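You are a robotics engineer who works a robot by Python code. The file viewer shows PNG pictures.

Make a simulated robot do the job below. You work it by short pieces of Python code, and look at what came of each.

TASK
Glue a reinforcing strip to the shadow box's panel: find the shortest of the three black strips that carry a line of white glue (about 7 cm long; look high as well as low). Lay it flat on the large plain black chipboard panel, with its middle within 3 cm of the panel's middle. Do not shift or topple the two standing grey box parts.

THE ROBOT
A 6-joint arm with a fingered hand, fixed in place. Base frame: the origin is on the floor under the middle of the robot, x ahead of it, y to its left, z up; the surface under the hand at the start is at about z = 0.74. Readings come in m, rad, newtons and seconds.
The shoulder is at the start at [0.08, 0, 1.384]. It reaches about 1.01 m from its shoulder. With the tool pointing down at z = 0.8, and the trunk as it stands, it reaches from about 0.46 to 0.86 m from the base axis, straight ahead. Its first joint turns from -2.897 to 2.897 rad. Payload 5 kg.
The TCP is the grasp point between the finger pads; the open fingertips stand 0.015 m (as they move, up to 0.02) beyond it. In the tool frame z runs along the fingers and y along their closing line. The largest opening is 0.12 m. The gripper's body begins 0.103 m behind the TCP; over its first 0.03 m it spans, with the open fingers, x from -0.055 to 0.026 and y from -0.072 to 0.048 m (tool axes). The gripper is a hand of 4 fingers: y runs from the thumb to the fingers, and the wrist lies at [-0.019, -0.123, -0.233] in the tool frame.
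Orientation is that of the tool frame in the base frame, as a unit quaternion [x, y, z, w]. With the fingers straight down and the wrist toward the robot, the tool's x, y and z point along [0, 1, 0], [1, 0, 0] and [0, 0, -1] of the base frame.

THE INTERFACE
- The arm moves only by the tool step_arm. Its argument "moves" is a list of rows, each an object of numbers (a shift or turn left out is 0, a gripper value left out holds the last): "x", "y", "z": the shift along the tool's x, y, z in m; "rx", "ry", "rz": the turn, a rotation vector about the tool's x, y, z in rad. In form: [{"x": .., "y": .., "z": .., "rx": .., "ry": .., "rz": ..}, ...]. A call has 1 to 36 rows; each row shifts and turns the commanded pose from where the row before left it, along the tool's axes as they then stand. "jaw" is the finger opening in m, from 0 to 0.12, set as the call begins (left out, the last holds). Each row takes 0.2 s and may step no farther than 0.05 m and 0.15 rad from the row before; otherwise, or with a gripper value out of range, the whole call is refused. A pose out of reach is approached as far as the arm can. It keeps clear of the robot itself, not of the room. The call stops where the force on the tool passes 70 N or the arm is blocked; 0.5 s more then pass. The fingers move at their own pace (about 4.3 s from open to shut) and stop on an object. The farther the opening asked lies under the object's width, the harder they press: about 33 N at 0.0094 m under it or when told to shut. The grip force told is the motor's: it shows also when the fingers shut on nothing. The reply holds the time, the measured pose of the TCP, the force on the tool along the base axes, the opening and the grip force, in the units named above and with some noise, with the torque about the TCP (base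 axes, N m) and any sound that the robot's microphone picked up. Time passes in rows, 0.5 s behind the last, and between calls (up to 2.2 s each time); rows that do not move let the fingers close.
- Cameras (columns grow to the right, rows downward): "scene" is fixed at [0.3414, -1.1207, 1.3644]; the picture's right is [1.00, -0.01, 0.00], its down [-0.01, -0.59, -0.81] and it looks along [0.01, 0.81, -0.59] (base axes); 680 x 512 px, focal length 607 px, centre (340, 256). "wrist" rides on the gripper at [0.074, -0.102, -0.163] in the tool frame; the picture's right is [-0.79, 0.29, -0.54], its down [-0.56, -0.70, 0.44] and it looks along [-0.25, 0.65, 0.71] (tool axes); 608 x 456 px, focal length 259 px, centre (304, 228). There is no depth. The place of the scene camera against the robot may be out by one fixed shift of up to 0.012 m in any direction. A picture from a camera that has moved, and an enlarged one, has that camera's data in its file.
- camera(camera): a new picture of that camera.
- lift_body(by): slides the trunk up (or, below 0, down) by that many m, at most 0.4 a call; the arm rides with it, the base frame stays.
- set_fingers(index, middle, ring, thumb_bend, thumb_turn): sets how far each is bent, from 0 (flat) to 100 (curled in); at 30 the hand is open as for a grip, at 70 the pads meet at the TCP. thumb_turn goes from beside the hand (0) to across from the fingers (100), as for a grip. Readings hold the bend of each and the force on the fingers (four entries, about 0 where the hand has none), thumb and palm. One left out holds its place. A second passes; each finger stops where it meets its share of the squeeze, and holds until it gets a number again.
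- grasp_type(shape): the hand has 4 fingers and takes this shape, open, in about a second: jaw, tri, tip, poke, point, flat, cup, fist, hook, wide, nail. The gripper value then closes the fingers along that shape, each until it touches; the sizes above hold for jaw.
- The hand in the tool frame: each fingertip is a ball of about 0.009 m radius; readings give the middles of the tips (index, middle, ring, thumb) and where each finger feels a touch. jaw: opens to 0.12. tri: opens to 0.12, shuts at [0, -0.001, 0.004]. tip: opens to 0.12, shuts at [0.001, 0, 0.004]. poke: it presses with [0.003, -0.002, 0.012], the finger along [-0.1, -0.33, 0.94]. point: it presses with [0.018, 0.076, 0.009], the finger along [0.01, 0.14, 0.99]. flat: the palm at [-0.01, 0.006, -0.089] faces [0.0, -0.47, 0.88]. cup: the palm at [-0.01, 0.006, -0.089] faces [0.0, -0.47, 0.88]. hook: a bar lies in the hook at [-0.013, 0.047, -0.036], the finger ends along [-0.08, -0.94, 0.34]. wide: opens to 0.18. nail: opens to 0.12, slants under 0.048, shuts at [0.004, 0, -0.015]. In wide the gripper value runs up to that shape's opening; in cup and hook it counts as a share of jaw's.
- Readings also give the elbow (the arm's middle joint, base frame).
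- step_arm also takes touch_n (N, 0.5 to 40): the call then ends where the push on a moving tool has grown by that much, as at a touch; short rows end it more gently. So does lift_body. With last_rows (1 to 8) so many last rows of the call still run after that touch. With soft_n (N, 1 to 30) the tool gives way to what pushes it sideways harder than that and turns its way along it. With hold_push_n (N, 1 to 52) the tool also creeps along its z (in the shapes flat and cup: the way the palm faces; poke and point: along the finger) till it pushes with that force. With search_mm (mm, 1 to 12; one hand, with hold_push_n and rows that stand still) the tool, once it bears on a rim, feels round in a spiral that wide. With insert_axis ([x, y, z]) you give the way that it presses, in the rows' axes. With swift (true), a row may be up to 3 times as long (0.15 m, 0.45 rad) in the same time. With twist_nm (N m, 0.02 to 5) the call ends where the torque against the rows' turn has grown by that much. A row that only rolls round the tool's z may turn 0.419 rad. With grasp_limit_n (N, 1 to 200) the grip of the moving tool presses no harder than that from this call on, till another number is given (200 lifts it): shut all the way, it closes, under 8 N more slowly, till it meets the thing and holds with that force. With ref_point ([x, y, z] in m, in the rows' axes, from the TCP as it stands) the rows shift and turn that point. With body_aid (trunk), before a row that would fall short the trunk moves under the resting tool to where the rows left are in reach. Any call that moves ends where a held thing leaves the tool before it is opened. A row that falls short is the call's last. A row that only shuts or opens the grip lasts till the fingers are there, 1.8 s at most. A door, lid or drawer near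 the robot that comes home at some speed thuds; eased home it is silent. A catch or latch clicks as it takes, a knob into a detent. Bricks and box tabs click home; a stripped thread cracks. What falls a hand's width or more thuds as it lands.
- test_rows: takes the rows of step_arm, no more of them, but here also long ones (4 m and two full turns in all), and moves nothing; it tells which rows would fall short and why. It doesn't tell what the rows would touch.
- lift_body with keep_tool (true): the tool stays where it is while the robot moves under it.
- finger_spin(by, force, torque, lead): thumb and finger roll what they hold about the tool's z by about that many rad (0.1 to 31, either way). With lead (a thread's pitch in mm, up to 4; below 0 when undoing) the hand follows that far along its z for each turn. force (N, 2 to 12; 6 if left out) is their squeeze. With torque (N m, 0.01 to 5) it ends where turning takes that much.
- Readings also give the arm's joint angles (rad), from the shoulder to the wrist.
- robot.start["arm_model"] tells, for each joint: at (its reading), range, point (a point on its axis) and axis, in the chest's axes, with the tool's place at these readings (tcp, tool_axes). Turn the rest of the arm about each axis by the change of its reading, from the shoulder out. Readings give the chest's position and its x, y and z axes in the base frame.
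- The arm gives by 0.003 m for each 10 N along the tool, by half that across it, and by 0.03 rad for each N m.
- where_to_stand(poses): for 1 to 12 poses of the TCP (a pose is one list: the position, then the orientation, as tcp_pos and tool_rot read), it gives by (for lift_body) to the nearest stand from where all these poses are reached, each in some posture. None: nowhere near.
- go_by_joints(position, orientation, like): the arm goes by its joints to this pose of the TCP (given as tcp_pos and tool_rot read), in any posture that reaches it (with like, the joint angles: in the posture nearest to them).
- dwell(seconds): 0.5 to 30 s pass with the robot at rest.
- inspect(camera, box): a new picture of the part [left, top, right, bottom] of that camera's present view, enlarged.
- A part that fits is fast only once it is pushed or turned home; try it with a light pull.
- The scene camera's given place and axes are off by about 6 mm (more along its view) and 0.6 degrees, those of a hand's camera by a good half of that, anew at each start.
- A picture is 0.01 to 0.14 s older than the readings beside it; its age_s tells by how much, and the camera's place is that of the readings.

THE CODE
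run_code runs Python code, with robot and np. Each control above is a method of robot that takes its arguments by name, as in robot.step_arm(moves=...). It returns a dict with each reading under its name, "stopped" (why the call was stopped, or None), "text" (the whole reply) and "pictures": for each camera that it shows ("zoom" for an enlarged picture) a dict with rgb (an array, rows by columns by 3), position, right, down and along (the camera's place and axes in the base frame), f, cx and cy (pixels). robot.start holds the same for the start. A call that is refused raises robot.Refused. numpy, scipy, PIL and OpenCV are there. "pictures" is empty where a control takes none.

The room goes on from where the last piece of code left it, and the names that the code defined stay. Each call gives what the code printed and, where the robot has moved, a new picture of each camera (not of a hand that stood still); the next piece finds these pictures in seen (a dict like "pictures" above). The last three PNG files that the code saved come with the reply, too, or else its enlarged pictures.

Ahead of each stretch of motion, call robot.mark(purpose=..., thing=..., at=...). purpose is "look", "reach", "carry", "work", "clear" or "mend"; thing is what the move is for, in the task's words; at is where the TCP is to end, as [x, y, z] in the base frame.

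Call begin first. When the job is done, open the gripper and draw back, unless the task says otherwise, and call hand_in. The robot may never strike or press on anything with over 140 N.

Request:
begin()

```text
The code runs in /workdir/runs/start0.
t: 0.0
tcp_pos: [0.6334, -0.3336, 1.0704]
tool_rot: [0.706, 0.708, 0.0, 0.0]
ft_force: [0.2, 0.1, 0.3]
torque: [0.0, -0.01, 0.02]
opening: 0.1196
grasp_force: 0.0
shape: jaw
bend: [30.0, 30.0, 30.0, 30.0, 97.0]
finger forces: [0.0, 0.0, 0.1, 0.0, 0.0, 0.0]
fingertips: [[0.008, 0.0675, 0.0041], [-0.014, 0.069, 0.0046], [-0.0355, 0.0682, -0.0002], [-0.0001, -0.0686, 0.0018]]
joint angles: [0.688, 0.684, 0.0, 1.669, 0.403, -1.806, -0.482]
elbow: [0.3022, -0.1811, 1.0958]
trunk travel left (down, up): [-0.663, 0.177]
chest position: [-0.0001, -0.0004, 1.3835]
chest axes: [[1.0, 0.0002, -0.0001], [-0.0002, 1.0, 0.0001], [0.0001, -0.0001, 1.0]]
at 0 s; pictures: scene, wrist
```

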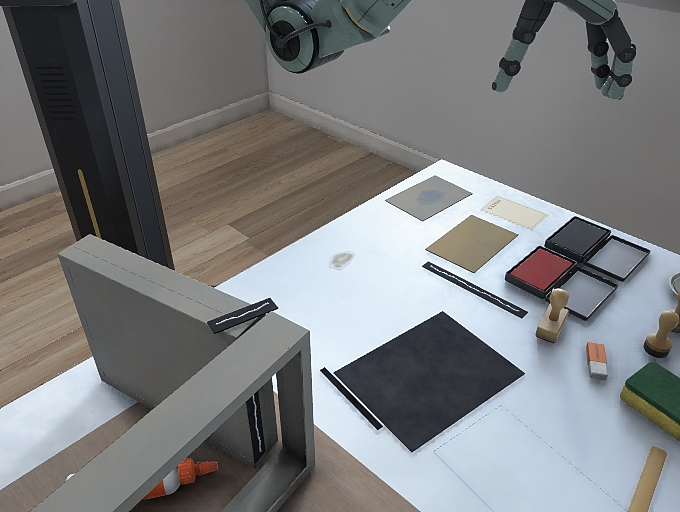

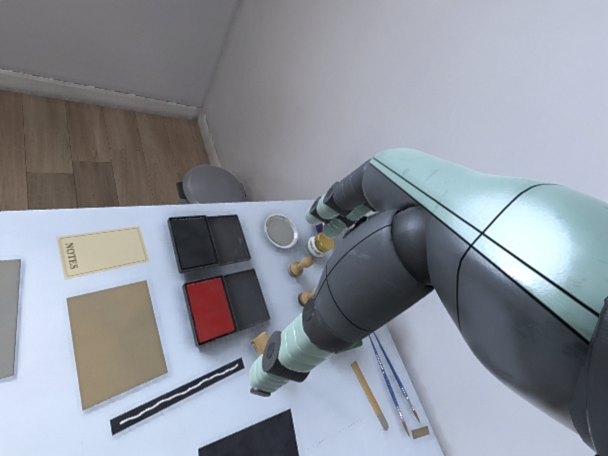

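```python
print(robot.start.keys())
for k,v in robot.start['pictures'].items():
    print(k,{a:b for a,b in v.items() if a!='rgb'})
print(robot.start['arm_model'])
r=robot.inspect(camera='scene',box=[180,270,320,370])
r2=robot.inspect(camera='scene',box=[200,360,400,510])
r3=robot.inspect(camera='scene',box=[400,240,560,340])
```

```text
dict_keys(['stopped', 'text', 't', 'tcp_pos', 'tool_rot', 'ft_force', 'torque', 'opening', 'grasp_force', 'shape', 'bend', 'finger forces', 'fingertips', 'joint angles', 'elbow', 'trunk travel left (down, up)', 'chest position', 'chest axes', 'pictures', 'arm_model'])
scene {'position': array([ 0.3414, -1.1207,  1.3644]), 'right': array([ 0.9999, -0.0137,  0.    ]), 'down': array([-0.0081, -0.5912, -0.8065]), 'along': array([ 0.0111,  0.8064, -0.5913]), 'f': 607.0, 'cx': 340.0, 'cy': 256.0, 'age_s': 0.102}
wrist {'position': array([ 0.5309, -0.2622,  1.235 ]), 'right': array([ 0.2883, -0.7892,  0.5422]), 'down': array([-0.7008, -0.5598, -0.4422]), 'along': array([ 0.6526, -0.2524, -0.7145]), 'f': 258.9, 'cx': 304.0, 'cy': 228.0, 'age_s': 0.111}
{'at': [0.68818, 0.68434, 0.0, 1.66853, 0.40387, -1.80607, -0.48223], 'range': [[-2.86234, 2.86234], [-1.15192, 2.16421], [0.0, 0.0], [0.03491, 2.56563], [-2.86234, 2.86234], [-2.00713, 2.00713], [-3.00197, 3.00197]], 'point': [[0.0799, 0.0002, 0.1051], [0.0799, 0.0002, 0.0001], [0.1395, -0.0489, -0.0946], [0.3018, -0.1824, -0.2909], [0.3825, -0.2487, -0.2417], [0.5092, -0.3528, -0.0788], [0.5513, -0.3528, -0.1347]], 'axis': [[0.0001, -0.0001, -1.0], [-0.6351, -0.7724, 0.0], [0.0, 0.0, 0.0], [-0.6351, -0.7724, 0.0], [0.5479, -0.4505, 0.7048], [-0.3702, -0.8862, -0.2787], [0.6018, -0.0002, -0.7987]], 'slides': [False, False, False, False, False, False, False], 'tcp': [0.6321, -0.3334, -0.3118], 'tool_axes':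 [[-0.0002, 1.0, -0.0004], [1.0, 0.0002, -0.0001], [-0.0001, -0.0004, -1.0]]}
at 0 s; pictures: 002_zoom.png, 003_zoom.png, 004_zoom.png
```

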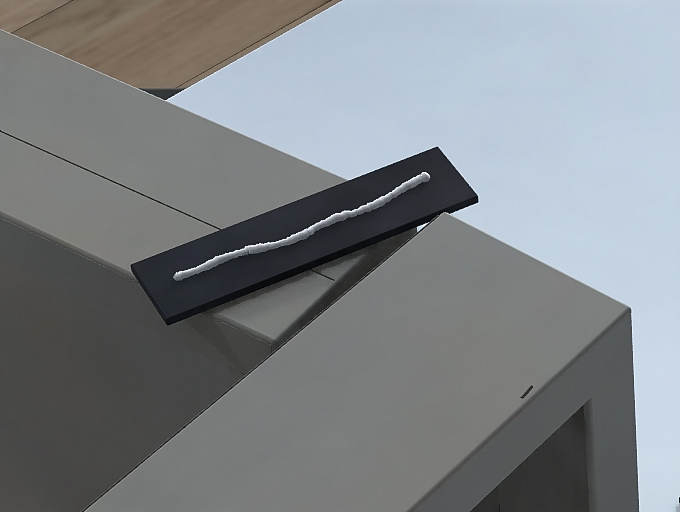

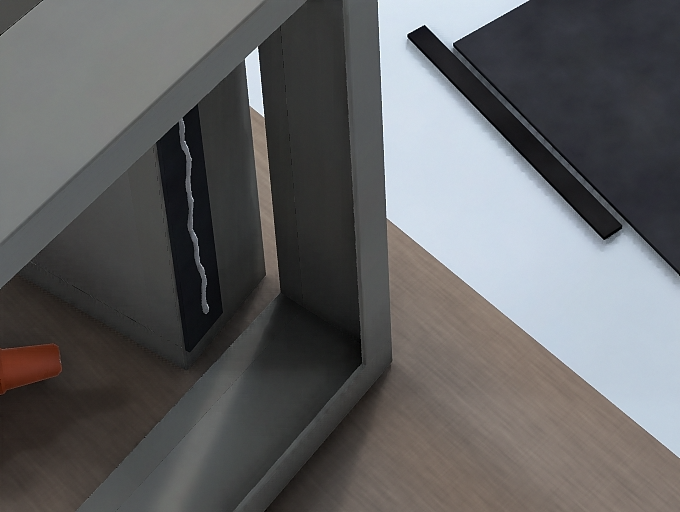

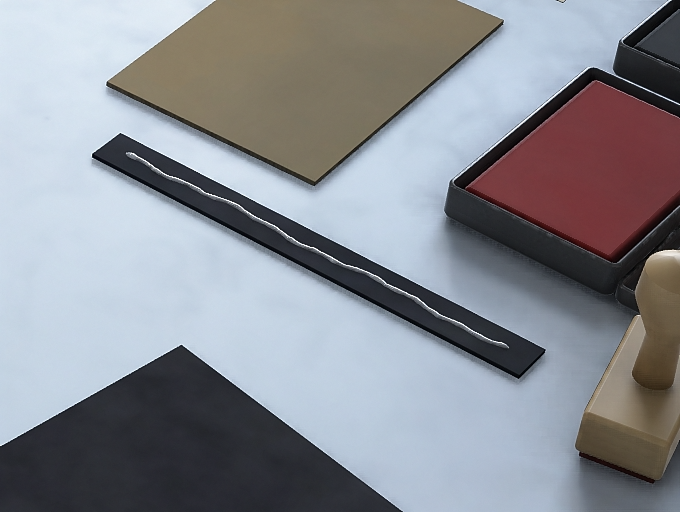

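```python
S=robot.start['pictures']['scene']
def ray(c,u,v):
    d=np.array(c['along'])+np.array(c['right'])*(u-c['cx'])/c['f']+np.array(c['down'])*(v-c['cy'])/c['f']
    return np.array(c['position']),d/np.linalg.norm(d)
def onz(c,u,v,z):
    p,d=ray(c,u,v); return p+d*(z-p[2])/d[2]
def proj(c,P):
    q=np.array(P)-c['position']; a=q@c['along']
    return np.array([c['cx']+c['f']*(q@c['right'])/a,c['cy']+c['f']*(q@c['down'])/a])
def height(c,u,v,xy):
    p,d=ray(c,u,v); t=((np.array(xy[:2])-p[:2])@d[:2])/(d[:2]@d[:2]); return p+t*d
np.set_printoptions(precision=4,suppress=True)
Z1=r['pictures']['zoom'];Z2=r2['pictures']['zoom'];Z3=r3['pictures']['zoom']
print({a:b for a,b in Z1.items() if a!='rgb'})
b=onz(S,102,381,.74);print(b,height(S,59,253,b))
b=onz(Z2,186,367,.74);print(b,height(Z1,273,343,b))
b=onz(Z2,265,276,.74);print(b)
b=onz(Z2,391,362,.74);print(b,height(Z1,631,308,b))
for p in [(443,311),(525,373),(412,451),(333,372)]: print('panel',onz(S,*p,.743))
for p in [(121,134),(92,155),(519,376),(545,349)]: print('long',onz(Z3,*p,.743))
for z in [.9,.92,.94]:
  q=[onz(Z1,*p,z) for p in [(131,265),(438,147),(479,197),(166,320)]]
  print(z,q,np.linalg.norm(q[0]-q[1]),np.linalg.norm(q[1]-q[2]))
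r4=robot.inspect(camera='scene',box=[0,210,340,512])
r5=robot.inspect(camera='scene',box=[310,295,540,465])
r6=robot.inspect(camera='scene',box=[40,220,220,400])
```

```text
{'position': array([ 0.3414, -1.1207,  1.3644]), 'right': array([ 0.9999, -0.0137,  0.    ]), 'down': array([-0.0081, -0.5912, -0.8065]), 'along': array([ 0.0111,  0.8064, -0.5913]), 'f': 2948.5, 'cx': 777.1, 'cy': -54.9, 'age_s': 0.102}
[ 0.026  -0.5518  0.74  ] [ 0.0262 -0.5517  0.9547]
[ 0.2468 -0.6897  0.74  ] [ 0.2463 -0.6898  0.9506]
[ 0.2716 -0.6524  0.74  ]
[ 0.3178 -0.6887  0.74  ] [ 0.3182 -0.6887  0.9581]
panel [ 0.5098 -0.4187  0.743 ]
panel [ 0.6029 -0.548   0.743 ]
panel [ 0.4343 -0.6714  0.743 ]
panel [ 0.3398 -0.5425  0.743 ]
long [ 0.5042 -0.2906  0.743 ]
long [ 0.4908 -0.3044  0.743 ]
long [ 0.6274 -0.4369  0.743 ]
long [ 0.6406 -0.4226  0.743 ]
0.9 [array([ 0.1985, -0.6108,  0.9   ]), array([ 0.2664, -0.5694,  0.9   ]), array([ 0.2776, -0.588 ,  0.9   ]), array([ 0.2094, -0.6294,  0.9   ])] 0.0795224249200293 0.021736838463062534
0.92 [array([ 0.2046, -0.6328,  0.92  ]), array([ 0.2696, -0.5932,  0.92  ]), array([ 0.2804, -0.611 ,  0.92  ]), array([ 0.2151, -0.6505,  0.92  ])] 0.0760976865513804 0.0208007127755921
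0.94 [array([ 0.2108, -0.6547,  0.94  ]), array([ 0.2728, -0.6169,  0.94  ]), array([ 0.2831, -0.6339,  0.94  ]), array([ 0.2208, -0.6717,  0.94  ])] 0.07267294818273136 0.019864587088121725
at 0 s; pictures: 005_zoom.png, 006_zoom.png, 007_zoom.png
```

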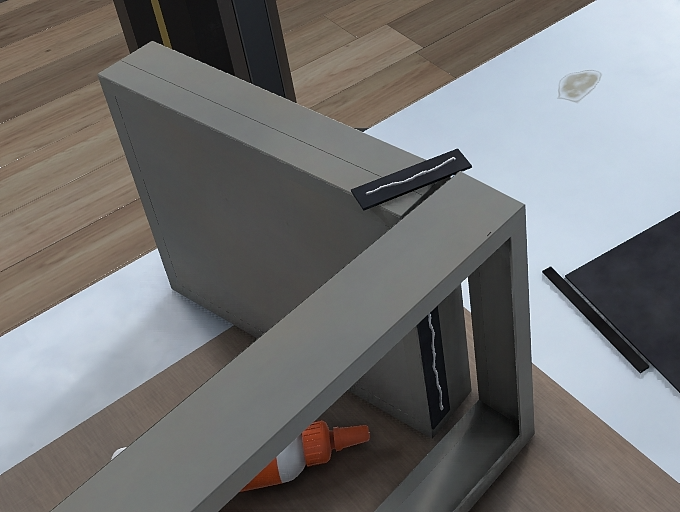

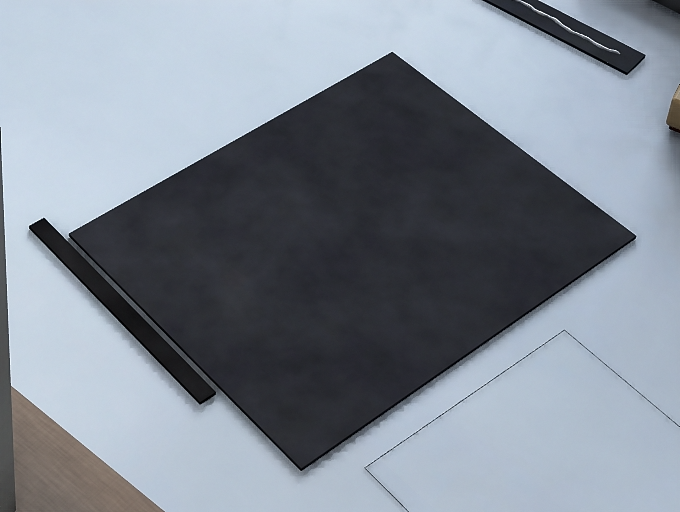

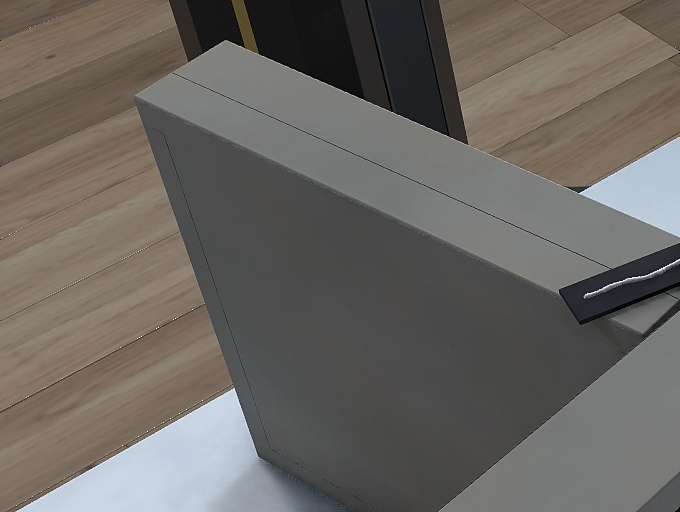

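```python
import cv2
from PIL import Image
a=robot.inspect(camera='scene',box=[480,0,650,128])['pictures']['zoom']
b=robot.inspect(camera='wrist',box=[220,170,420,420])['pictures']['zoom']
Z4=robot.inspect(camera='scene',box=[198,275,318,365])['pictures']['zoom']
Image.fromarray(a['rgb']).save('a.png');Image.fromarray(b['rgb']).save('b.png')
g=(255*(Z4['rgb']/255.)**0.6).astype(np.uint8)
Image.fromarray(g).resize((1360,1024),Image.BICUBIC).save('c.png')
print(Z4['rgb'].shape)
```

```text
(512, 680, 3)
at 0 s; pictures: a.png, b.png, c.png
```

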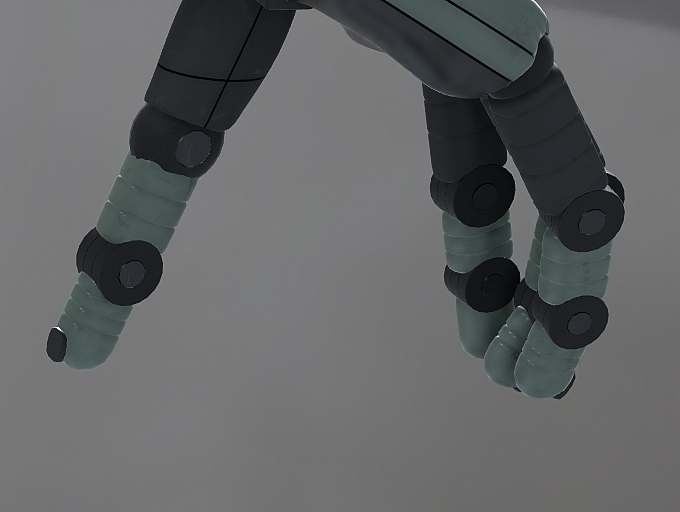

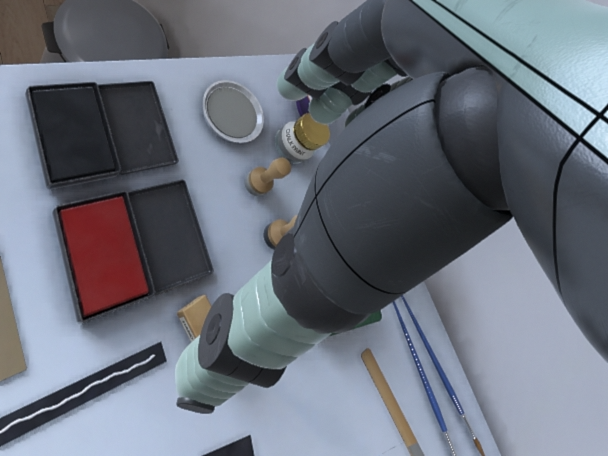

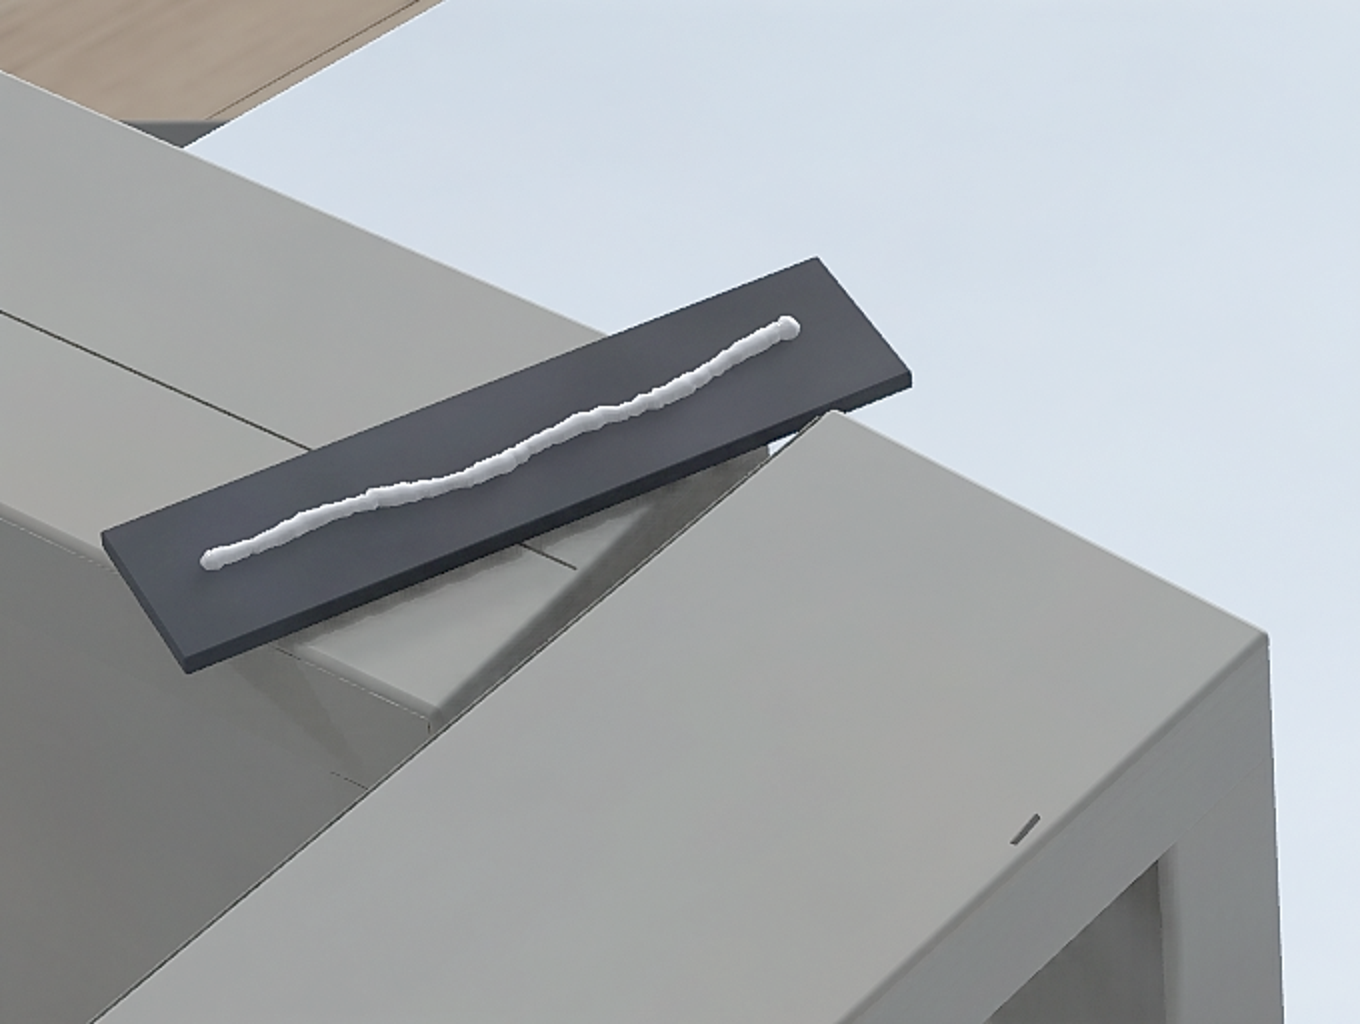

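```python
from scipy.spatial.transform import Rotation as R
W0=robot.start['pictures']['wrist']
def tri(obs):
    A=np.zeros((3,3));B=np.zeros(3);rs=[]
    for c,u,v in obs:
        p,d=ray(c,u,v);M=np.eye(3)-np.outer(d,d);A+=M;B+=M@p;rs.append((p,M))
    X=np.linalg.solve(A,B);return X,[float(np.linalg.norm(M@(X-p))) for p,M in rs]
print('panel corner',tri([(S,443,312),(W0,198,449)]),tri([(S,525,374),(W0,291,409)]))
print('long',tri([(Z3,121,134),(W0,109,420)]),tri([(Z3,545,349),(W0,241,357)]))
print('tan',tri([(S,472,214),(W0,67,298)]),tri([(S,518,233),(W0,146,280)]),tri([(S,425,249),(W0,82,410)]))
zs=.956
SC=[(101/2,534/2),(817/2,257/2),(912/2,372/2),(186/2,659/2)]
q=np.array([onz(Z4,*p,zs) for p in SC]);C=q.mean(0);u=(q[1]-q[0]+q[2]-q[3]);L=np.linalg.norm(u)/2;u/=2*L;v=np.array([u[1],-u[0],0])
print(q,C,L,np.degrees(np.arctan2(u[1],u[0])))
uv=lambda P:np.array([(P-C)@u,(P-C)@v])
for n,p,z in [('boxcorner',(438,712),.953),('boxend',(650,505),.953),('boxfar',(607,335),.953),('boxnear',(0,510),.953),('frame c',(828,410),.958),('frame c2',(1268,633),.958),('frame e',(90,1023),.958)]:
    P=onz(Z4,p[0]/2,p[1]/2,z);print(n,P,uv(P))
st=robot.start
R0=R.from_quat(st['tool_rot'])
for t in st['fingertips']:
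    P=np.array(st['tcp_pos'])+R0.apply(t);print(P,proj(a,P),proj(b,P))
def down(yaw):
    y=np.array([np.cos(yaw),np.sin(yaw),0]);z=np.array([0,0,-1.]);return R.from_matrix(np.c_[np.cross(y,z),y,z])
def rows_for(p0,R0,poses):
    out=[]
    for p,Rr in poses:
        d=R0.inv().apply(np.array(p)-p0);w=(R0.inv()*Rr).as_rotvec()
        out.append(dict(zip(['x','y','z','rx','ry','rz'],map(float,[*d,*w]))));p0=np.array(p);R0=Rr
    return out
for yaw in [31,-59,-149]:
    Rr=down(np.radians(yaw))
    print(yaw,robot.test_rows(moves=rows_for(np.array(st['tcp_pos']),R0,[(C+[0,0,.08],Rr),(C,Rr),(C+[0,0,.05],Rr),([.47,-.545,.76],Rr)]))['text'])
```

```text
panel corner (array([ 0.5087, -0.4163,  0.7391]), [0.0018525384333146042, 0.0018525384333145309]) (array([ 0.6021, -0.5472,  0.7401]), [0.0014617306136850655, 0.0014617306136850065])
long (array([ 0.5035, -0.2874,  0.7409]), [0.0013177325997108392, 0.0013177325997107976]) (array([ 0.6404, -0.4198,  0.7404]), [0.0013173358038811825, 0.0013173358038806526])
tan (array([ 0.6051, -0.1452,  0.7457]), [0.000961135319220366, 0.0009611353192203015]) (array([ 0.6763, -0.212 ,  0.7465]), [0.0007083740678320115, 0.0007083740678320825]) (array([ 0.5026, -0.2521,  0.7415]), [0.000642492878281101, 0.0006424928782807737])
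[[ 0.2157 -0.6724  0.956 ]
 [ 0.2753 -0.6358  0.956 ]
 [ 0.2851 -0.6519  0.956 ]
 [ 0.2255 -0.6883  0.956 ]] [ 0.2504 -0.6621  0.956 ] 0.06991992732654059 31.499441812679777
boxcorner [ 0.2472 -0.692   0.953 ] [-0.0183  0.0238]
boxend [ 0.2627 -0.666   0.953 ] [0.0085 0.0098]
boxfar [ 0.2565 -0.643   0.953 ] [ 0.0152 -0.0131]
boxnear [ 0.2053 -0.6659  0.953 ] [-0.0404 -0.0203]
frame c [ 0.2783 -0.6592  0.958 ] [0.0253 0.0121]
frame c2 [ 0.3181 -0.6885  0.958 ] [0.044  0.0579]
frame e [ 0.2248 -0.7325  0.958 ] [-0.0586  0.0467]
[ 0.7009 -0.3254  1.0663] [470.1362 336.3372] [288.9609  88.3631]
[ 0.7024 -0.3474  1.0658] [498.0837 361.8824] [321.1355 110.0758]
[ 0.7017 -0.3689  1.0706] [523.9507 372.2356] [356.5888 129.3038]
[ 0.5648 -0.3339  1.0686] [ 75.8592 340.8623] [203.9676 372.7731]
31 would fall short: row 1, 2, 3, 4 (row 1: joint 5 at its end (1 is at the shoulder); short by 0.196 m and 0.209 rad; the last pose is in reach with the trunk moved by -0.1 m; with body_aid the robot looks for a place from which the rows are in reach)
fingertips at the last pose, as now bent (base frame): [[0.522, -0.503, 0.757], [0.535, -0.521, 0.757], [0.546, -0.54, 0.762], [0.409, -0.58, 0.76]]
-59 every row is in reach
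fingertips at the last pose, as now bent (base frame): [[0.51, -0.599, 0.758], [0.492, -0.611, 0.757], [0.473, -0.622, 0.762], [0.433, -0.485, 0.76]]
-149 would fall short: row 4 (row 4: the arm is stretched; short by 0.047 m and 0.0 rad; the last pose is in reach with the trunk moved by -0.05 m; with body_aid the robot looks for a place from which the rows are in reach)
fingertips at the last pose, as now bent (base frame): [[0.414, -0.586, 0.758], [0.402, -0.568, 0.757], [0.391, -0.549, 0.762], [0.527, -0.509, 0.76]]
at 0 s; pictures: scene, wrist
```

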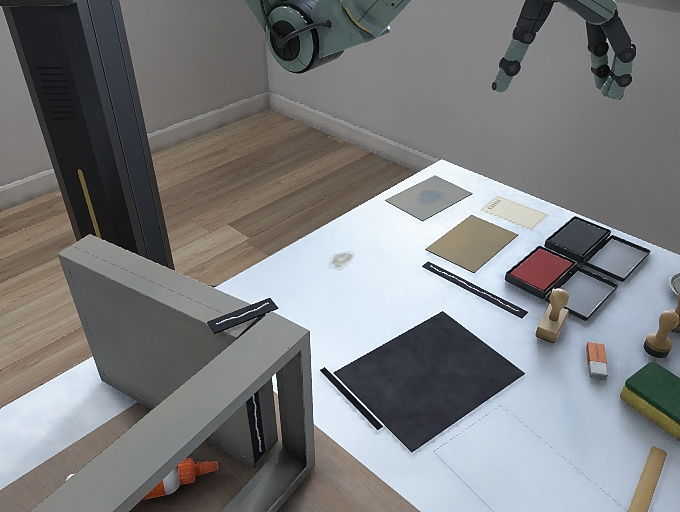

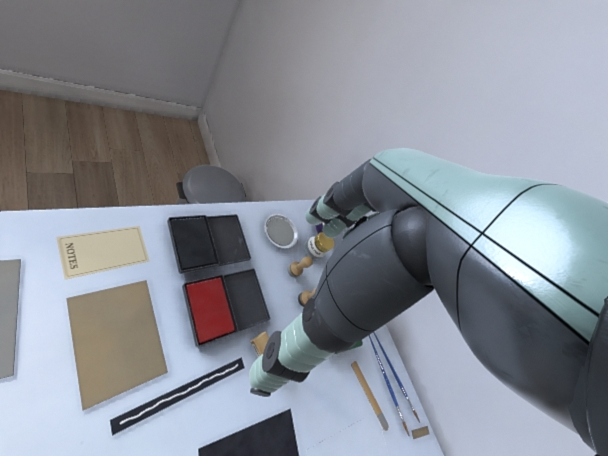

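```python
def path(p0,R0,p1,R1,n,via=None):
    p0=np.array(p0);p1=np.array(p1);w=(R0.inv()*R1).as_rotvec()
    t=(np.arange(n)+.5)/n;vel=np.minimum(1,np.minimum(t,1-t)/.2+.1);s=np.cumsum(vel)/vel.sum()
    ps=[]
    for k in s:
        p=p0+(p1-p0)*k if via is None else (1-k)**2*p0+2*k*(1-k)*np.array(via)+k*k*p1
        ps.append((p,R0*R.from_rotvec(w*k)))
    return rows_for(p0,R0,ps)
def pose(s): return np.array(s['tcp_pos']),R.from_quat(s['tool_rot'])
Rg=down(np.radians(31.5-180))
pre=C-0.002*u+[0,0,.05]
t=robot.test_rows(moves=path(*pose(st),pre,Rg,24,via=[.45,-.53,1.07]));print(t['text'])
if 'every row' in t['text']:
    robot.mark(purpose='reach',thing='shortest black strip with glue',at=[float(x) for x in C])
    s=robot.grasp_type(shape='tip');print(s['text'])
    s=robot.step_arm(moves=path(*pose(s),pre,Rg,24,via=[.45,-.53,1.07]),jaw=0.088);print(s['text'])
    A1=robot.inspect(camera='scene',box=[160,220,340,355])['pictures']['zoom']
    B1=robot.inspect(camera='wrist',box=[160,200,380,400])['pictures']['zoom']
```

```text
every row is in reach
fingertips at the last pose, as now bent (base frame): [[0.193, -0.705, 1.004], [0.181, -0.686, 1.003], [0.169, -0.668, 1.008], [0.306, -0.627, 1.005]]
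t: 0.9
tcp_pos: [0.6332, -0.3338, 1.0705]
tool_rot: [0.706, 0.708, 0.0, 0.0]
ft_force: [-0.5, 0.2, -0.8]
torque: [0.0, 0.01, 0.03]
opening: 0.116
grasp_force: 0.1
shape: tip
bend: [32.0, 90.0, 94.0, 30.0, 97.0]
finger forces: [0.1, 0.0, 0.1, 0.1, 0.1, 0.0]
fingertips: [[0.0001, 0.0635, 0.0047], [-0.012, -0.0042, -0.0499], [-0.0325, -0.0086, -0.0623], [0.0001, -0.0706, 0.0014]]
joint angles: [0.688, 0.684, 0.0, 1.669, 0.403, -1.806, -0.482]
elbow: [0.3022, -0.1811, 1.0958]
trunk travel left (down, up): [-0.663, 0.177]
chest position: [-0.0002, -0.0004, 1.3835]
chest axes: [[1.0, -0.0001, 0.0], [0.0001, 1.0, 0.0001], [0.0, -0.0001, 1.0]]
t: 6.2
tcp_pos: [0.2468, -0.6619, 1.0053]
tool_rot: [0.873, -0.488, 0.0, -0.001]
ft_force: [-0.6, 0.6, 0.6]
torque: [0.03, 0.0, 0.0]
opening: 0.0862
grasp_force: 0.0
shape: tip
bend: [41.0, 93.0, 95.0, 41.0, 99.0]
finger forces: [0.0, 0.0, 0.0, 0.0, 0.0, 0.0]
fingertips: [[-0.0002, 0.0536, 0.0049], [-0.0113, -0.0048, -0.0549], [-0.0327, -0.0083, -0.0649], [0.0, -0.0536, 0.0045]]
joint angles: [1.148, 0.787, 0.0, 1.244, -0.67, -1.862, 1.187]
elbow: [0.2089, -0.2878, 1.1218]
joints allow a turn about the tool's z of: [0.698, -2.967]
trunk travel left (down, up): [-0.663, 0.177]
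chest position: [-0.0003, -0.0004, 1.3835]
chest axes: [[1.0, 0.0, 0.0001], [0.0, 1.0, 0.0002], [-0.0001, -0.0002, 1.0]]
at 6 s; pictures: scene, wrist, 018_zoom.png, 019_zoom.png
```

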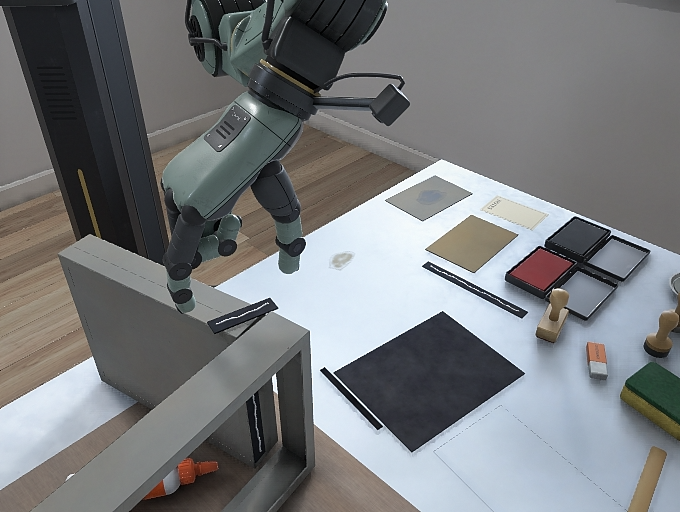

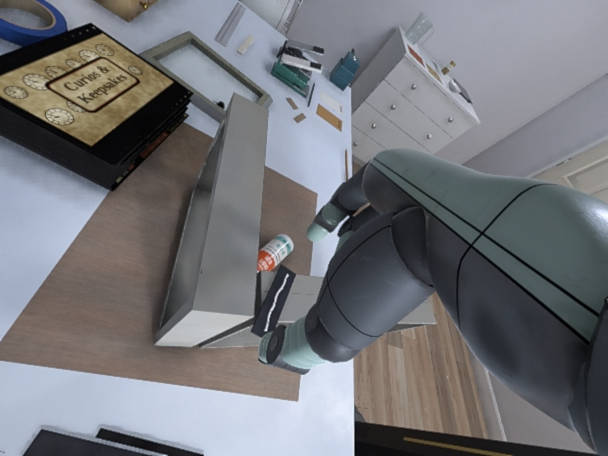

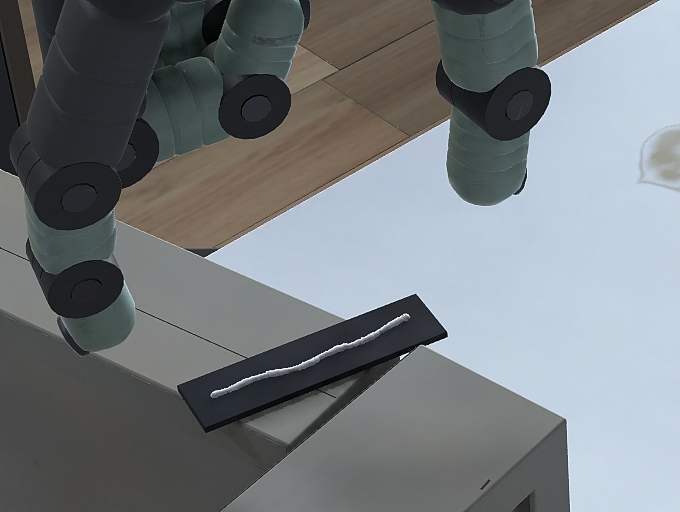

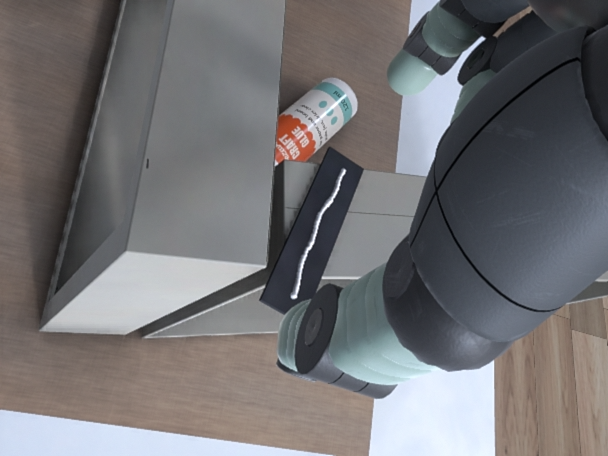

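```python
p,Rr=pose(s)
tips=[p+Rr.apply(s['fingertips'][i]) for i in (0,3)]
for P in tips: print(P,proj(A1,P),proj(B1,P))
for n,o in [('LL',[(Z4,*SC[0]),(B1,363,168)]),('LN',[(Z4,*SC[3]),(B1,329,147)]),('RN',[(Z4,*SC[2]),(B1,260,299)]),('glueL',[(Z4,106,279),(B1,343,172)]),('glueR',[(Z4,394.5,163.5),(B1,294,296)]),('frame c',[(Z4,414,205),(B1,267,266)]),('frame c2',[(Z4,634,316.5),(B1,127,251)]),('box c',[(Z4,219,356),(B1,284,160)]),('index',[(A1,101,316),(B1,406,77)]),('frame foot',[(Z2,391,362),(B1,40,331)])]:
    X,e=tri(o);print(n,X,uv(X),np.round(e[0]*2,4))
def overlay(c,pts,name,rad=.009,k=2):
    im=cv2.resize(c['rgb'],None,fx=k,fy=k,interpolation=cv2.INTER_CUBIC)
    for P in pts:
        x=proj(c,P)*k;rr=k*c['f']*rad/((P-c['position'])@c['along'])
        cv2.circle(im,(int(x[0]),int(x[1])),int(rr),(255,0,0),1);cv2.circle(im,(int(x[0]),int(x[1])),2,(255,0,0),-1)
    Image.fromarray(im).save(name)
overlay(A1,tips,'a.png');overlay(B1,tips,'b.png')
```

```text
[ 0.201  -0.6898  1.0003] [ 82.3845 300.5747] [412.3058  86.097 ]
[ 0.2925 -0.6338  1.0009] [469.9318 158.6004] [318.8725 353.3648]
LL [ 0.2143 -0.6725  0.9578] [-0.0362 -0.01  ] 0.004
LN [ 0.224  -0.6879  0.9573] [-0.036   0.0082] 0.0041
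RN [ 0.2835 -0.6523  0.9576] [0.0333 0.009 ] 0.0039
glueL [ 0.2244 -0.6755  0.9575] [-0.0292 -0.0021] 0.004
glueR [ 0.2719 -0.6461  0.9578] [ 0.0267 -0.0025] 0.0042
frame c [ 0.2768 -0.6609  0.9608] [0.0231 0.0127] 0.0042
frame c2 [ 0.316  -0.6901  0.9605] [0.0413 0.0582] 0.0047
box c [ 0.2455 -0.6925  0.9552] [-0.02    0.0233] 0.0046
index [ 0.2052 -0.6947  1.0014] [-0.0555  0.0042] 0.0041
frame foot [ 0.3162 -0.6895  0.7416] [0.0418 0.0577] 0.0034
at 6 s; pictures: a.png, b.png
```

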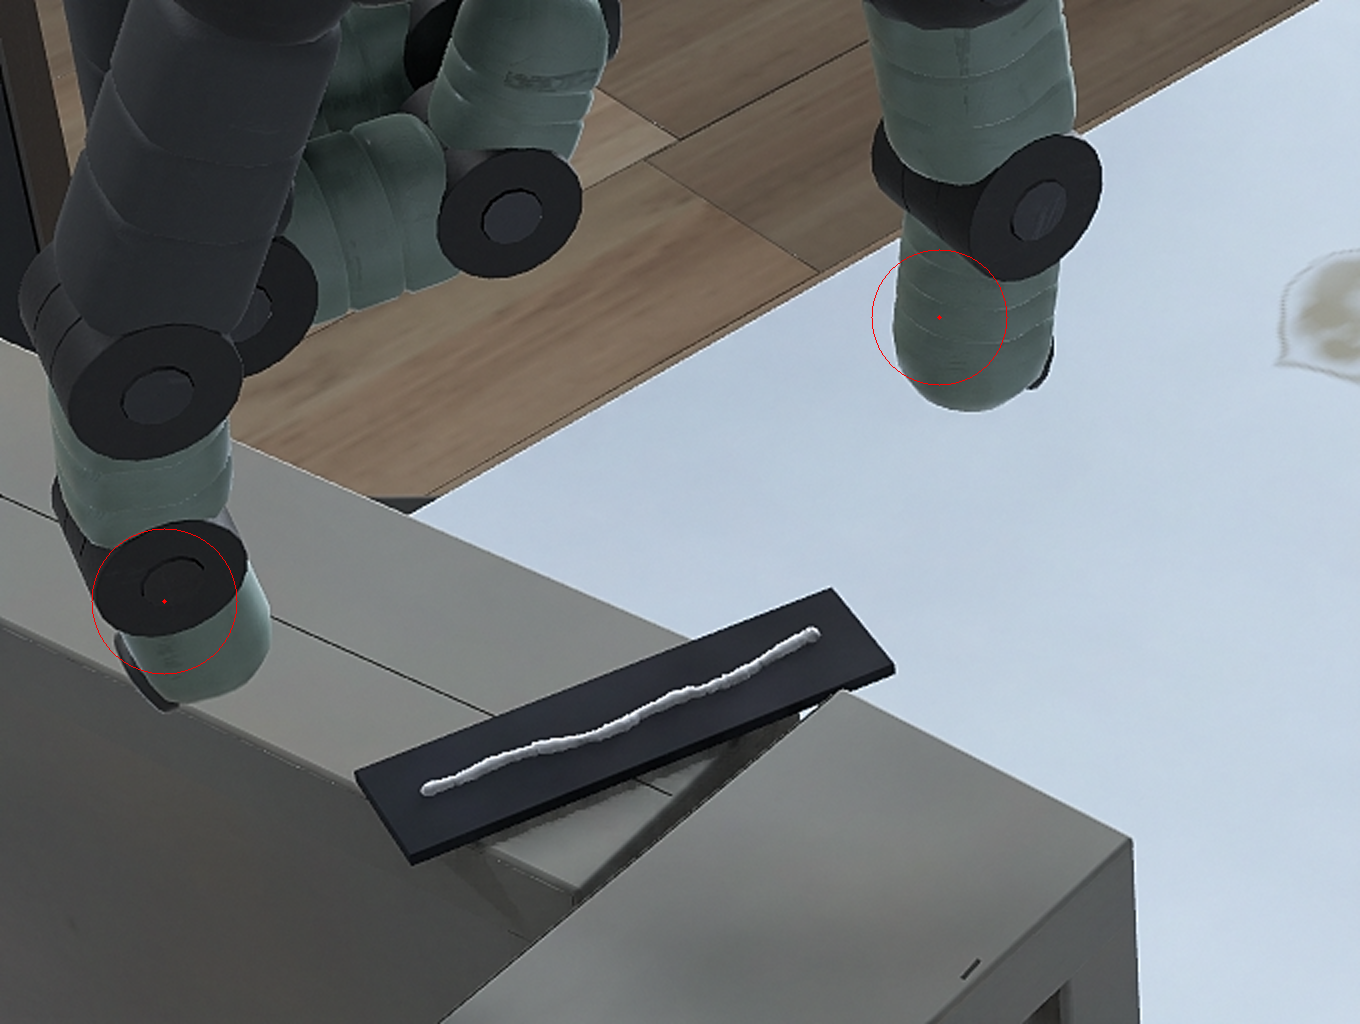

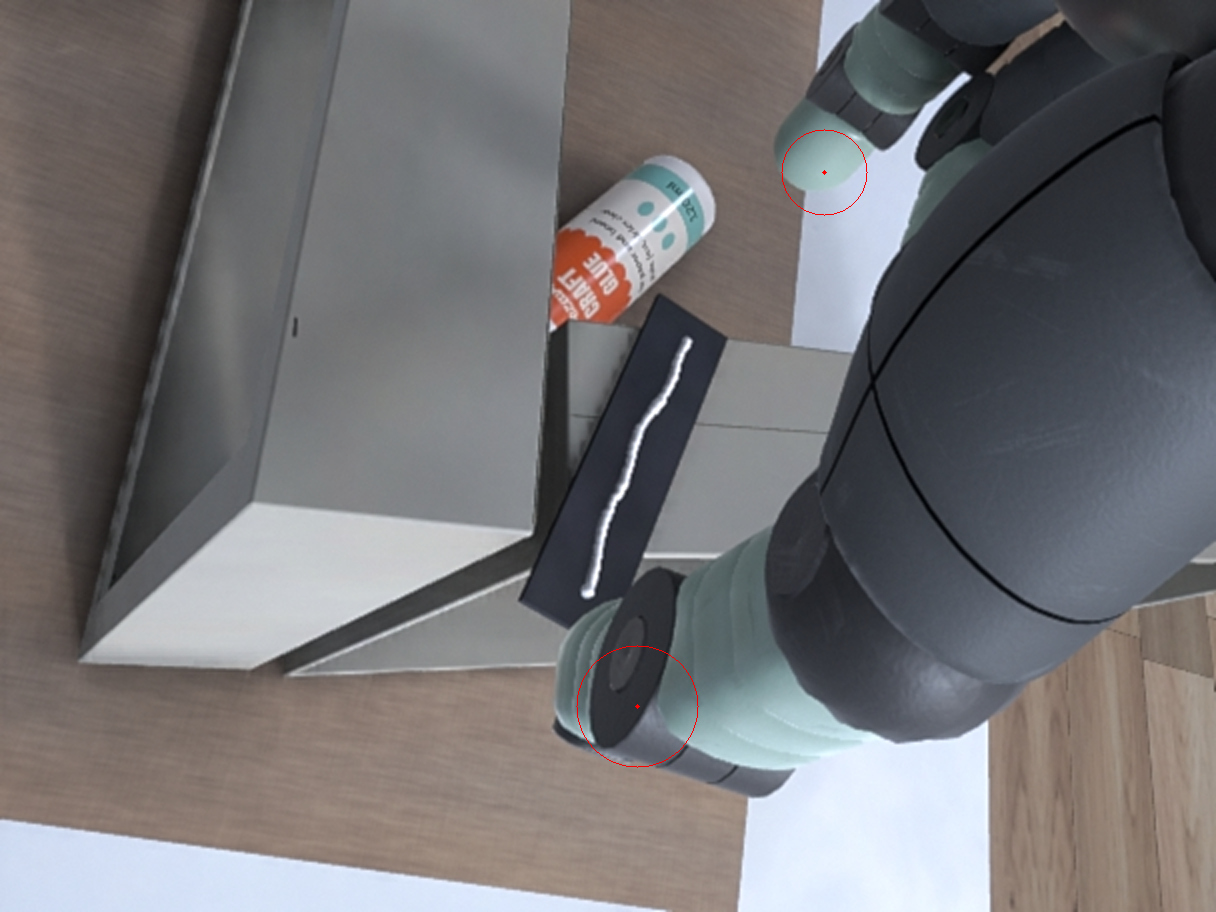

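```python
from scipy.optimize import least_squares
s_pre=s
# obs: (camera dict, kind, u, v)
def adj(c,kind,x):
    o=x[:6] if kind=='s' else x[6:12]
    M=np.c_[c['right'],c['down'],c['along']];M2=M@R.from_rotvec(o[3:]).as_matrix()
    d=dict(c);d.update(position=c['position']+M@o[:3],right=M2[:,0],down=M2[:,1],along=M2[:,2]);return d
p0_,R0_=pose(st)
known=[(tips[0],A1,'s',99,316),(tips[0],B1,'w',409,74),(tips[1],A1,'s',486,168),(tips[1],B1,'w',311,338),
 (p0_+R0_.apply(st['fingertips'][3]),a,'s',86,342),(p0_+R0_.apply(st['fingertips'][0]),a,'s',483,334),(p0_+R0_.apply(st['fingertips'][2]),a,'s',540,372),(p0_+R0_.apply(st['fingertips'][0]),b,'w',294,83),(p0_+R0_.apply(st['fingertips'][3]),b,'w',205,372)]
free={'LL':[(Z4,'s',*SC[0]),(B1,'w',363.5,168.5)],'LN':[(Z4,'s',*SC[3]),(B1,'w',330,147)],'RN':[(Z4,'s',*SC[2]),(B1,'w',260,299)],
'gL':[(Z4,'s',106,279),(B1,'w',343,171.5)],'gR':[(Z4,'s',394.5,163.5),(B1,'w',294,296)],'fc':[(Z4,'s',414,205),(B1,'w',267,266)],'fc2':[(Z4,'s',634,316.5),(B1,'w',127,251)],'bc':[(Z4,'s',219,356),(B1,'w',284,160)],'ff':[(Z2,'s',391,362),(B1,'w',40,331)],
'p1':[(S,'s',443,312.5),(W0,'w',198,449)],'p2':[(S,'s',525,374),(W0,'w',291,409)],'l1':[(Z3,'s',121,134),(W0,'w',109,420)],'l2':[(Z3,'s',545,349),(W0,'w',241,357)],'t1':[(S,'s',472,214),(W0,'w',67,298)],'t2':[(S,'s',518,233),(W0,'w',146,280)]}
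def solve(known,free):
    def res(x):
        r=list(x/np.array([.007,.007,.01,.008,.008,.008,.003,.003,.004,.005,.005,.005]))
        for P,c,k,uu,vv in known:
            p,d=ray(adj(c,k,x),uu,vv);r+=list(np.cross(P-p,d)/.0012)
        for n,o in free.items():
            ob=[(adj(c,k,x),uu,vv) for c,k,uu,vv in o];X,_=tri(ob)
            for c,uu,vv in ob:
                p,d=ray(c,uu,vv);r+=list(np.cross(X-p,d)/.001)
        return np.array(r)
    f=least_squares(res,np.zeros(12),x_scale=.005);x=f.x;print(x,f.cost)
    return x,{n:tri([(adj(c,k,x),uu,vv) for c,k,uu,vv in o]) for n,o in free.items()}
x,P=solve(known,free)
for n,(X,e) in P.items(): print(n,X,uv(X),round(e[0],4))
for Q,c,k,uu,vv in known: print(k,proj(adj(c,k,x),Q)-[uu,vv])
print(uv(tips[0]),uv(tips[1]))
for o in ([(A1,99,316),(B1,409,74)],[(A1,486,168),(B1,311,338)]):
    X,e=tri(o);print(X,uv(X),e)
```

```text
[-0.0051 -0.0039  0.0032 -0.0028  0.0019  0.0024  0.0002  0.0032  0.0024
 -0.0017  0.0001 -0.003 ] 10.761953542637553
LL [ 0.2119 -0.6685  0.9561] [-0.0362 -0.0147] 0.0002
LN [ 0.2215 -0.684   0.9559] [-0.0361  0.0036] 0.0001
RN [ 0.2814 -0.6489  0.9567] [0.0333 0.0049] 0.0002
gL [ 0.2222 -0.672   0.9563] [-0.0292 -0.0063] 0.0003
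gR [ 0.2698 -0.6426  0.9568] [ 0.0268 -0.0066] 0.0001
fc [ 0.2746 -0.6573  0.9598] [0.0232 0.0086] 0.0001
fc2 [ 0.3139 -0.6865  0.9599] [0.0414 0.054 ] 0.0003
bc [ 0.2433 -0.6887  0.9539] [-0.02   0.019] 0.0
ff [ 0.3138 -0.6854  0.7399] [0.0419 0.0529] 0.0003
p1 [ 0.5059 -0.4183  0.7411] [ 0.3452 -0.0744] 0.0002
p2 [ 0.5986 -0.5475  0.7426] [0.3568 0.0842] 0.0001
l1 [ 0.5008 -0.2906  0.7437] [ 0.4076 -0.186 ] 0.0002
l2 [ 0.6365 -0.4214  0.7431] [ 0.4549 -0.0035] 0.0001
t1 [ 0.6014 -0.1502  0.7487] [ 0.5668 -0.2531] 0.0
t2 [ 0.6719 -0.2161  0.7494] [ 0.5924 -0.16  ] 0.0001
s [-3.3393 -3.5293]
w [2.9742 3.5245]
s [-2.2531 -0.528 ]
w [5.3978 6.8701]
s [ 1.5546 -0.8242]
s [-0.0349  1.774 ]
s [-2.0857  0.1673]
w [-5.2939 -1.7251]
w [-3.5078 -6.057 ]
[-0.0565 -0.0022] [ 0.0507 -0.0022]
[ 0.2046 -0.6953  1.0024] [-0.0564  0.0044] [0.0026196947346768754, 0.0026196947346766694]
[ 0.2956 -0.6399  1.0035] [0.0501 0.0046] [0.0019254068146410893, 0.0019254068146410562]
at 6 s; pictures: none, as the robot has not moved
```

```python
G=C-0.0035*u-0.0055*v;G[2]=0.9615
robot.mark(purpose='reach',thing='shortest black strip with glue',at=[float(k) for k in G])
p,Rr=pose(s)
cmd_off=pre-p;print('cmd - measured',cmd_off)
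s=robot.step_arm(moves=path(p,Rg,G,Rg,8,via=[G[0],G[1],.99]),touch_n=3);print(s['text'])
A2=robot.inspect(camera='scene',box=[175,260,315,365])['pictures']['zoom']
B2=robot.inspect(camera='wrist',box=[200,210,400,380])['pictures']['zoom']
```

```text
cmd - measured [ 0.0019 -0.0013  0.0007]
t: 8.7
tcp_pos: [0.2452, -0.6589, 0.9639]
tool_rot: [0.873, -0.487, -0.001, -0.001]
ft_force: [0.5, 0.4, 0.6]
torque: [0.0, -0.01, -0.03]
opening: 0.0862
grasp_force: 0.0
shape: tip
bend: [41.0, 93.0, 95.0, 41.0, 99.0]
finger forces: [0.0, 0.0, 0.0, 0.0, 0.0, 0.1]
fingertips: [[-0.0002, 0.0536, 0.0049], [-0.0113, -0.0048, -0.0549], [-0.0327, -0.0083, -0.0649], [0.0, -0.0536, 0.0045]]
joint angles: [1.15, 0.74, 0.0, 1.201, -0.656, -1.789, 1.243]
elbow: [0.2056, -0.2786, 1.1115]
joints allow a turn about the tool's z of: [0.698, -2.967]
trunk travel left (down, up): [-0.663, 0.177]
chest position: [-0.0002, -0.0006, 1.3835]
chest axes: [[1.0, 0.0, 0.0], [0.0, 1.0, 0.0003], [0.0, -0.0003, 1.0]]
at 9 s; pictures: scene, wrist, 022_zoom.png, 023_zoom.png
```

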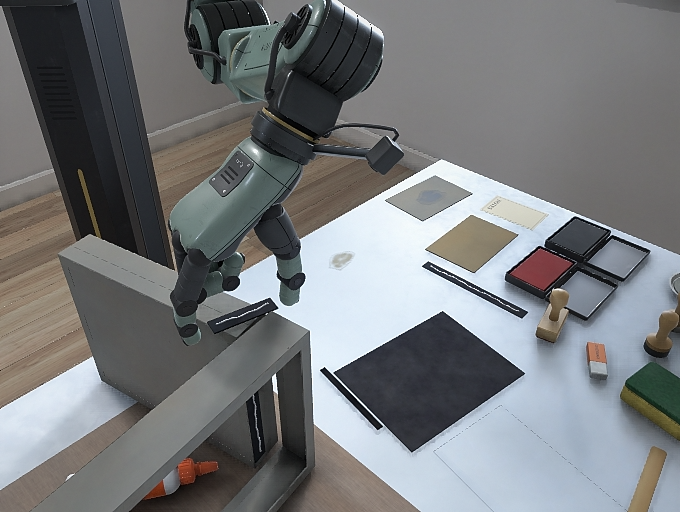

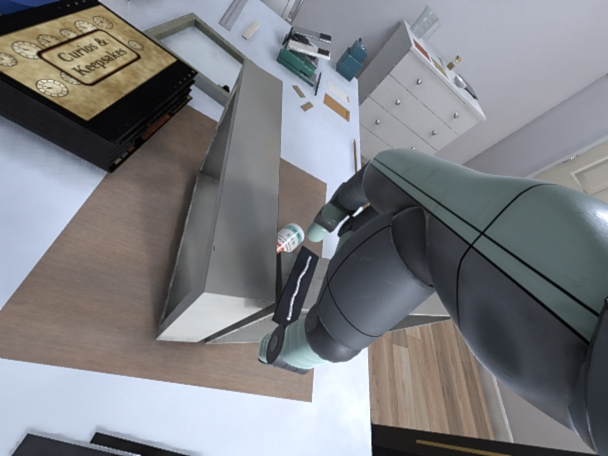

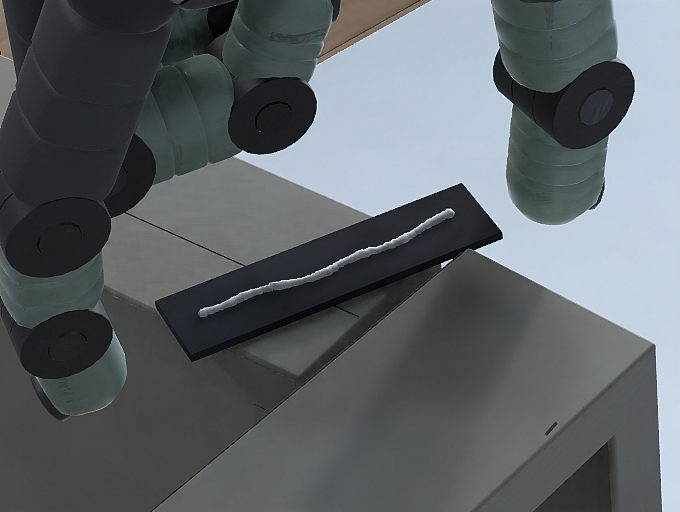

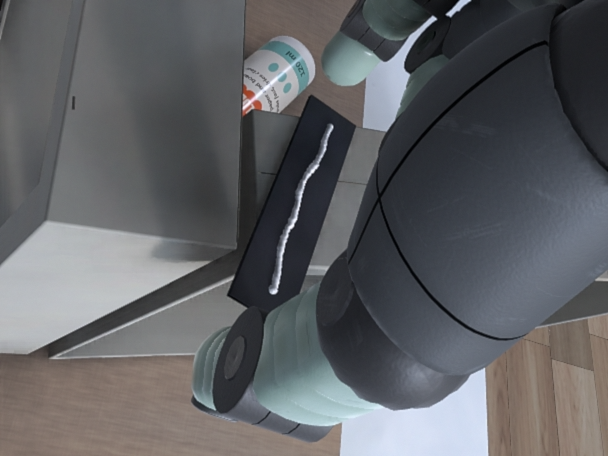

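```python
p,Rr=pose(s)
tips2=[p+Rr.apply(s['fingertips'][i]) for i in (0,3)]
print([ (uv(t),t[2]) for t in tips2])
A2c,B2c=adj(A2,'s',x),adj(B2,'w',x)
for n,o in [('LL',[(A2c,155,301),(B2c,355,127)]),('LN',[(A2c,190,355),(B2c,310,95)]),('RN',[(A2c,503,233),(B2c,227,295)]),('gL',[(A2c,203,313),(B2c,330,127)]),('gR',[(A2c,450,213),(B2c,273,290)]),('index',[(A2c,82,372),(B2c,348,59)]),('thumb',[(A2c,554,180),(B2c,230,374)])]:
    X,e=tri(o);print(n,X,uv(X),np.round(e[0]*2,4))
overlay(A2c,tips2,'a.png',rad=.0095);overlay(B2c,tips2,'b.png',rad=.0095)
```

```text
[(array([-0.0563, -0.0055]), np.float64(0.9589591558090663)), (array([ 0.0509, -0.0057]), np.float64(0.9594414261983388))]
LL [ 0.2113 -0.6672  0.9556] [-0.036  -0.0161] 0.0005
LN [ 0.2209 -0.6835  0.9557] [-0.0363  0.0028] 0.0002
RN [ 0.2811 -0.6478  0.9558] [0.0337 0.0038] 0.0003
gL [ 0.2216 -0.6715  0.9563] [-0.0295 -0.0071] 0.0009
gR [ 0.2694 -0.6419  0.9566] [ 0.0268 -0.0073] 0.0008
index [ 0.1999 -0.6886  0.9572] [-0.0569 -0.0038] 0.0021
thumb [ 0.2912 -0.6322  0.9569] [ 0.0504 -0.0043] 0.0001
at 9 s; pictures: a.png, b.png
```

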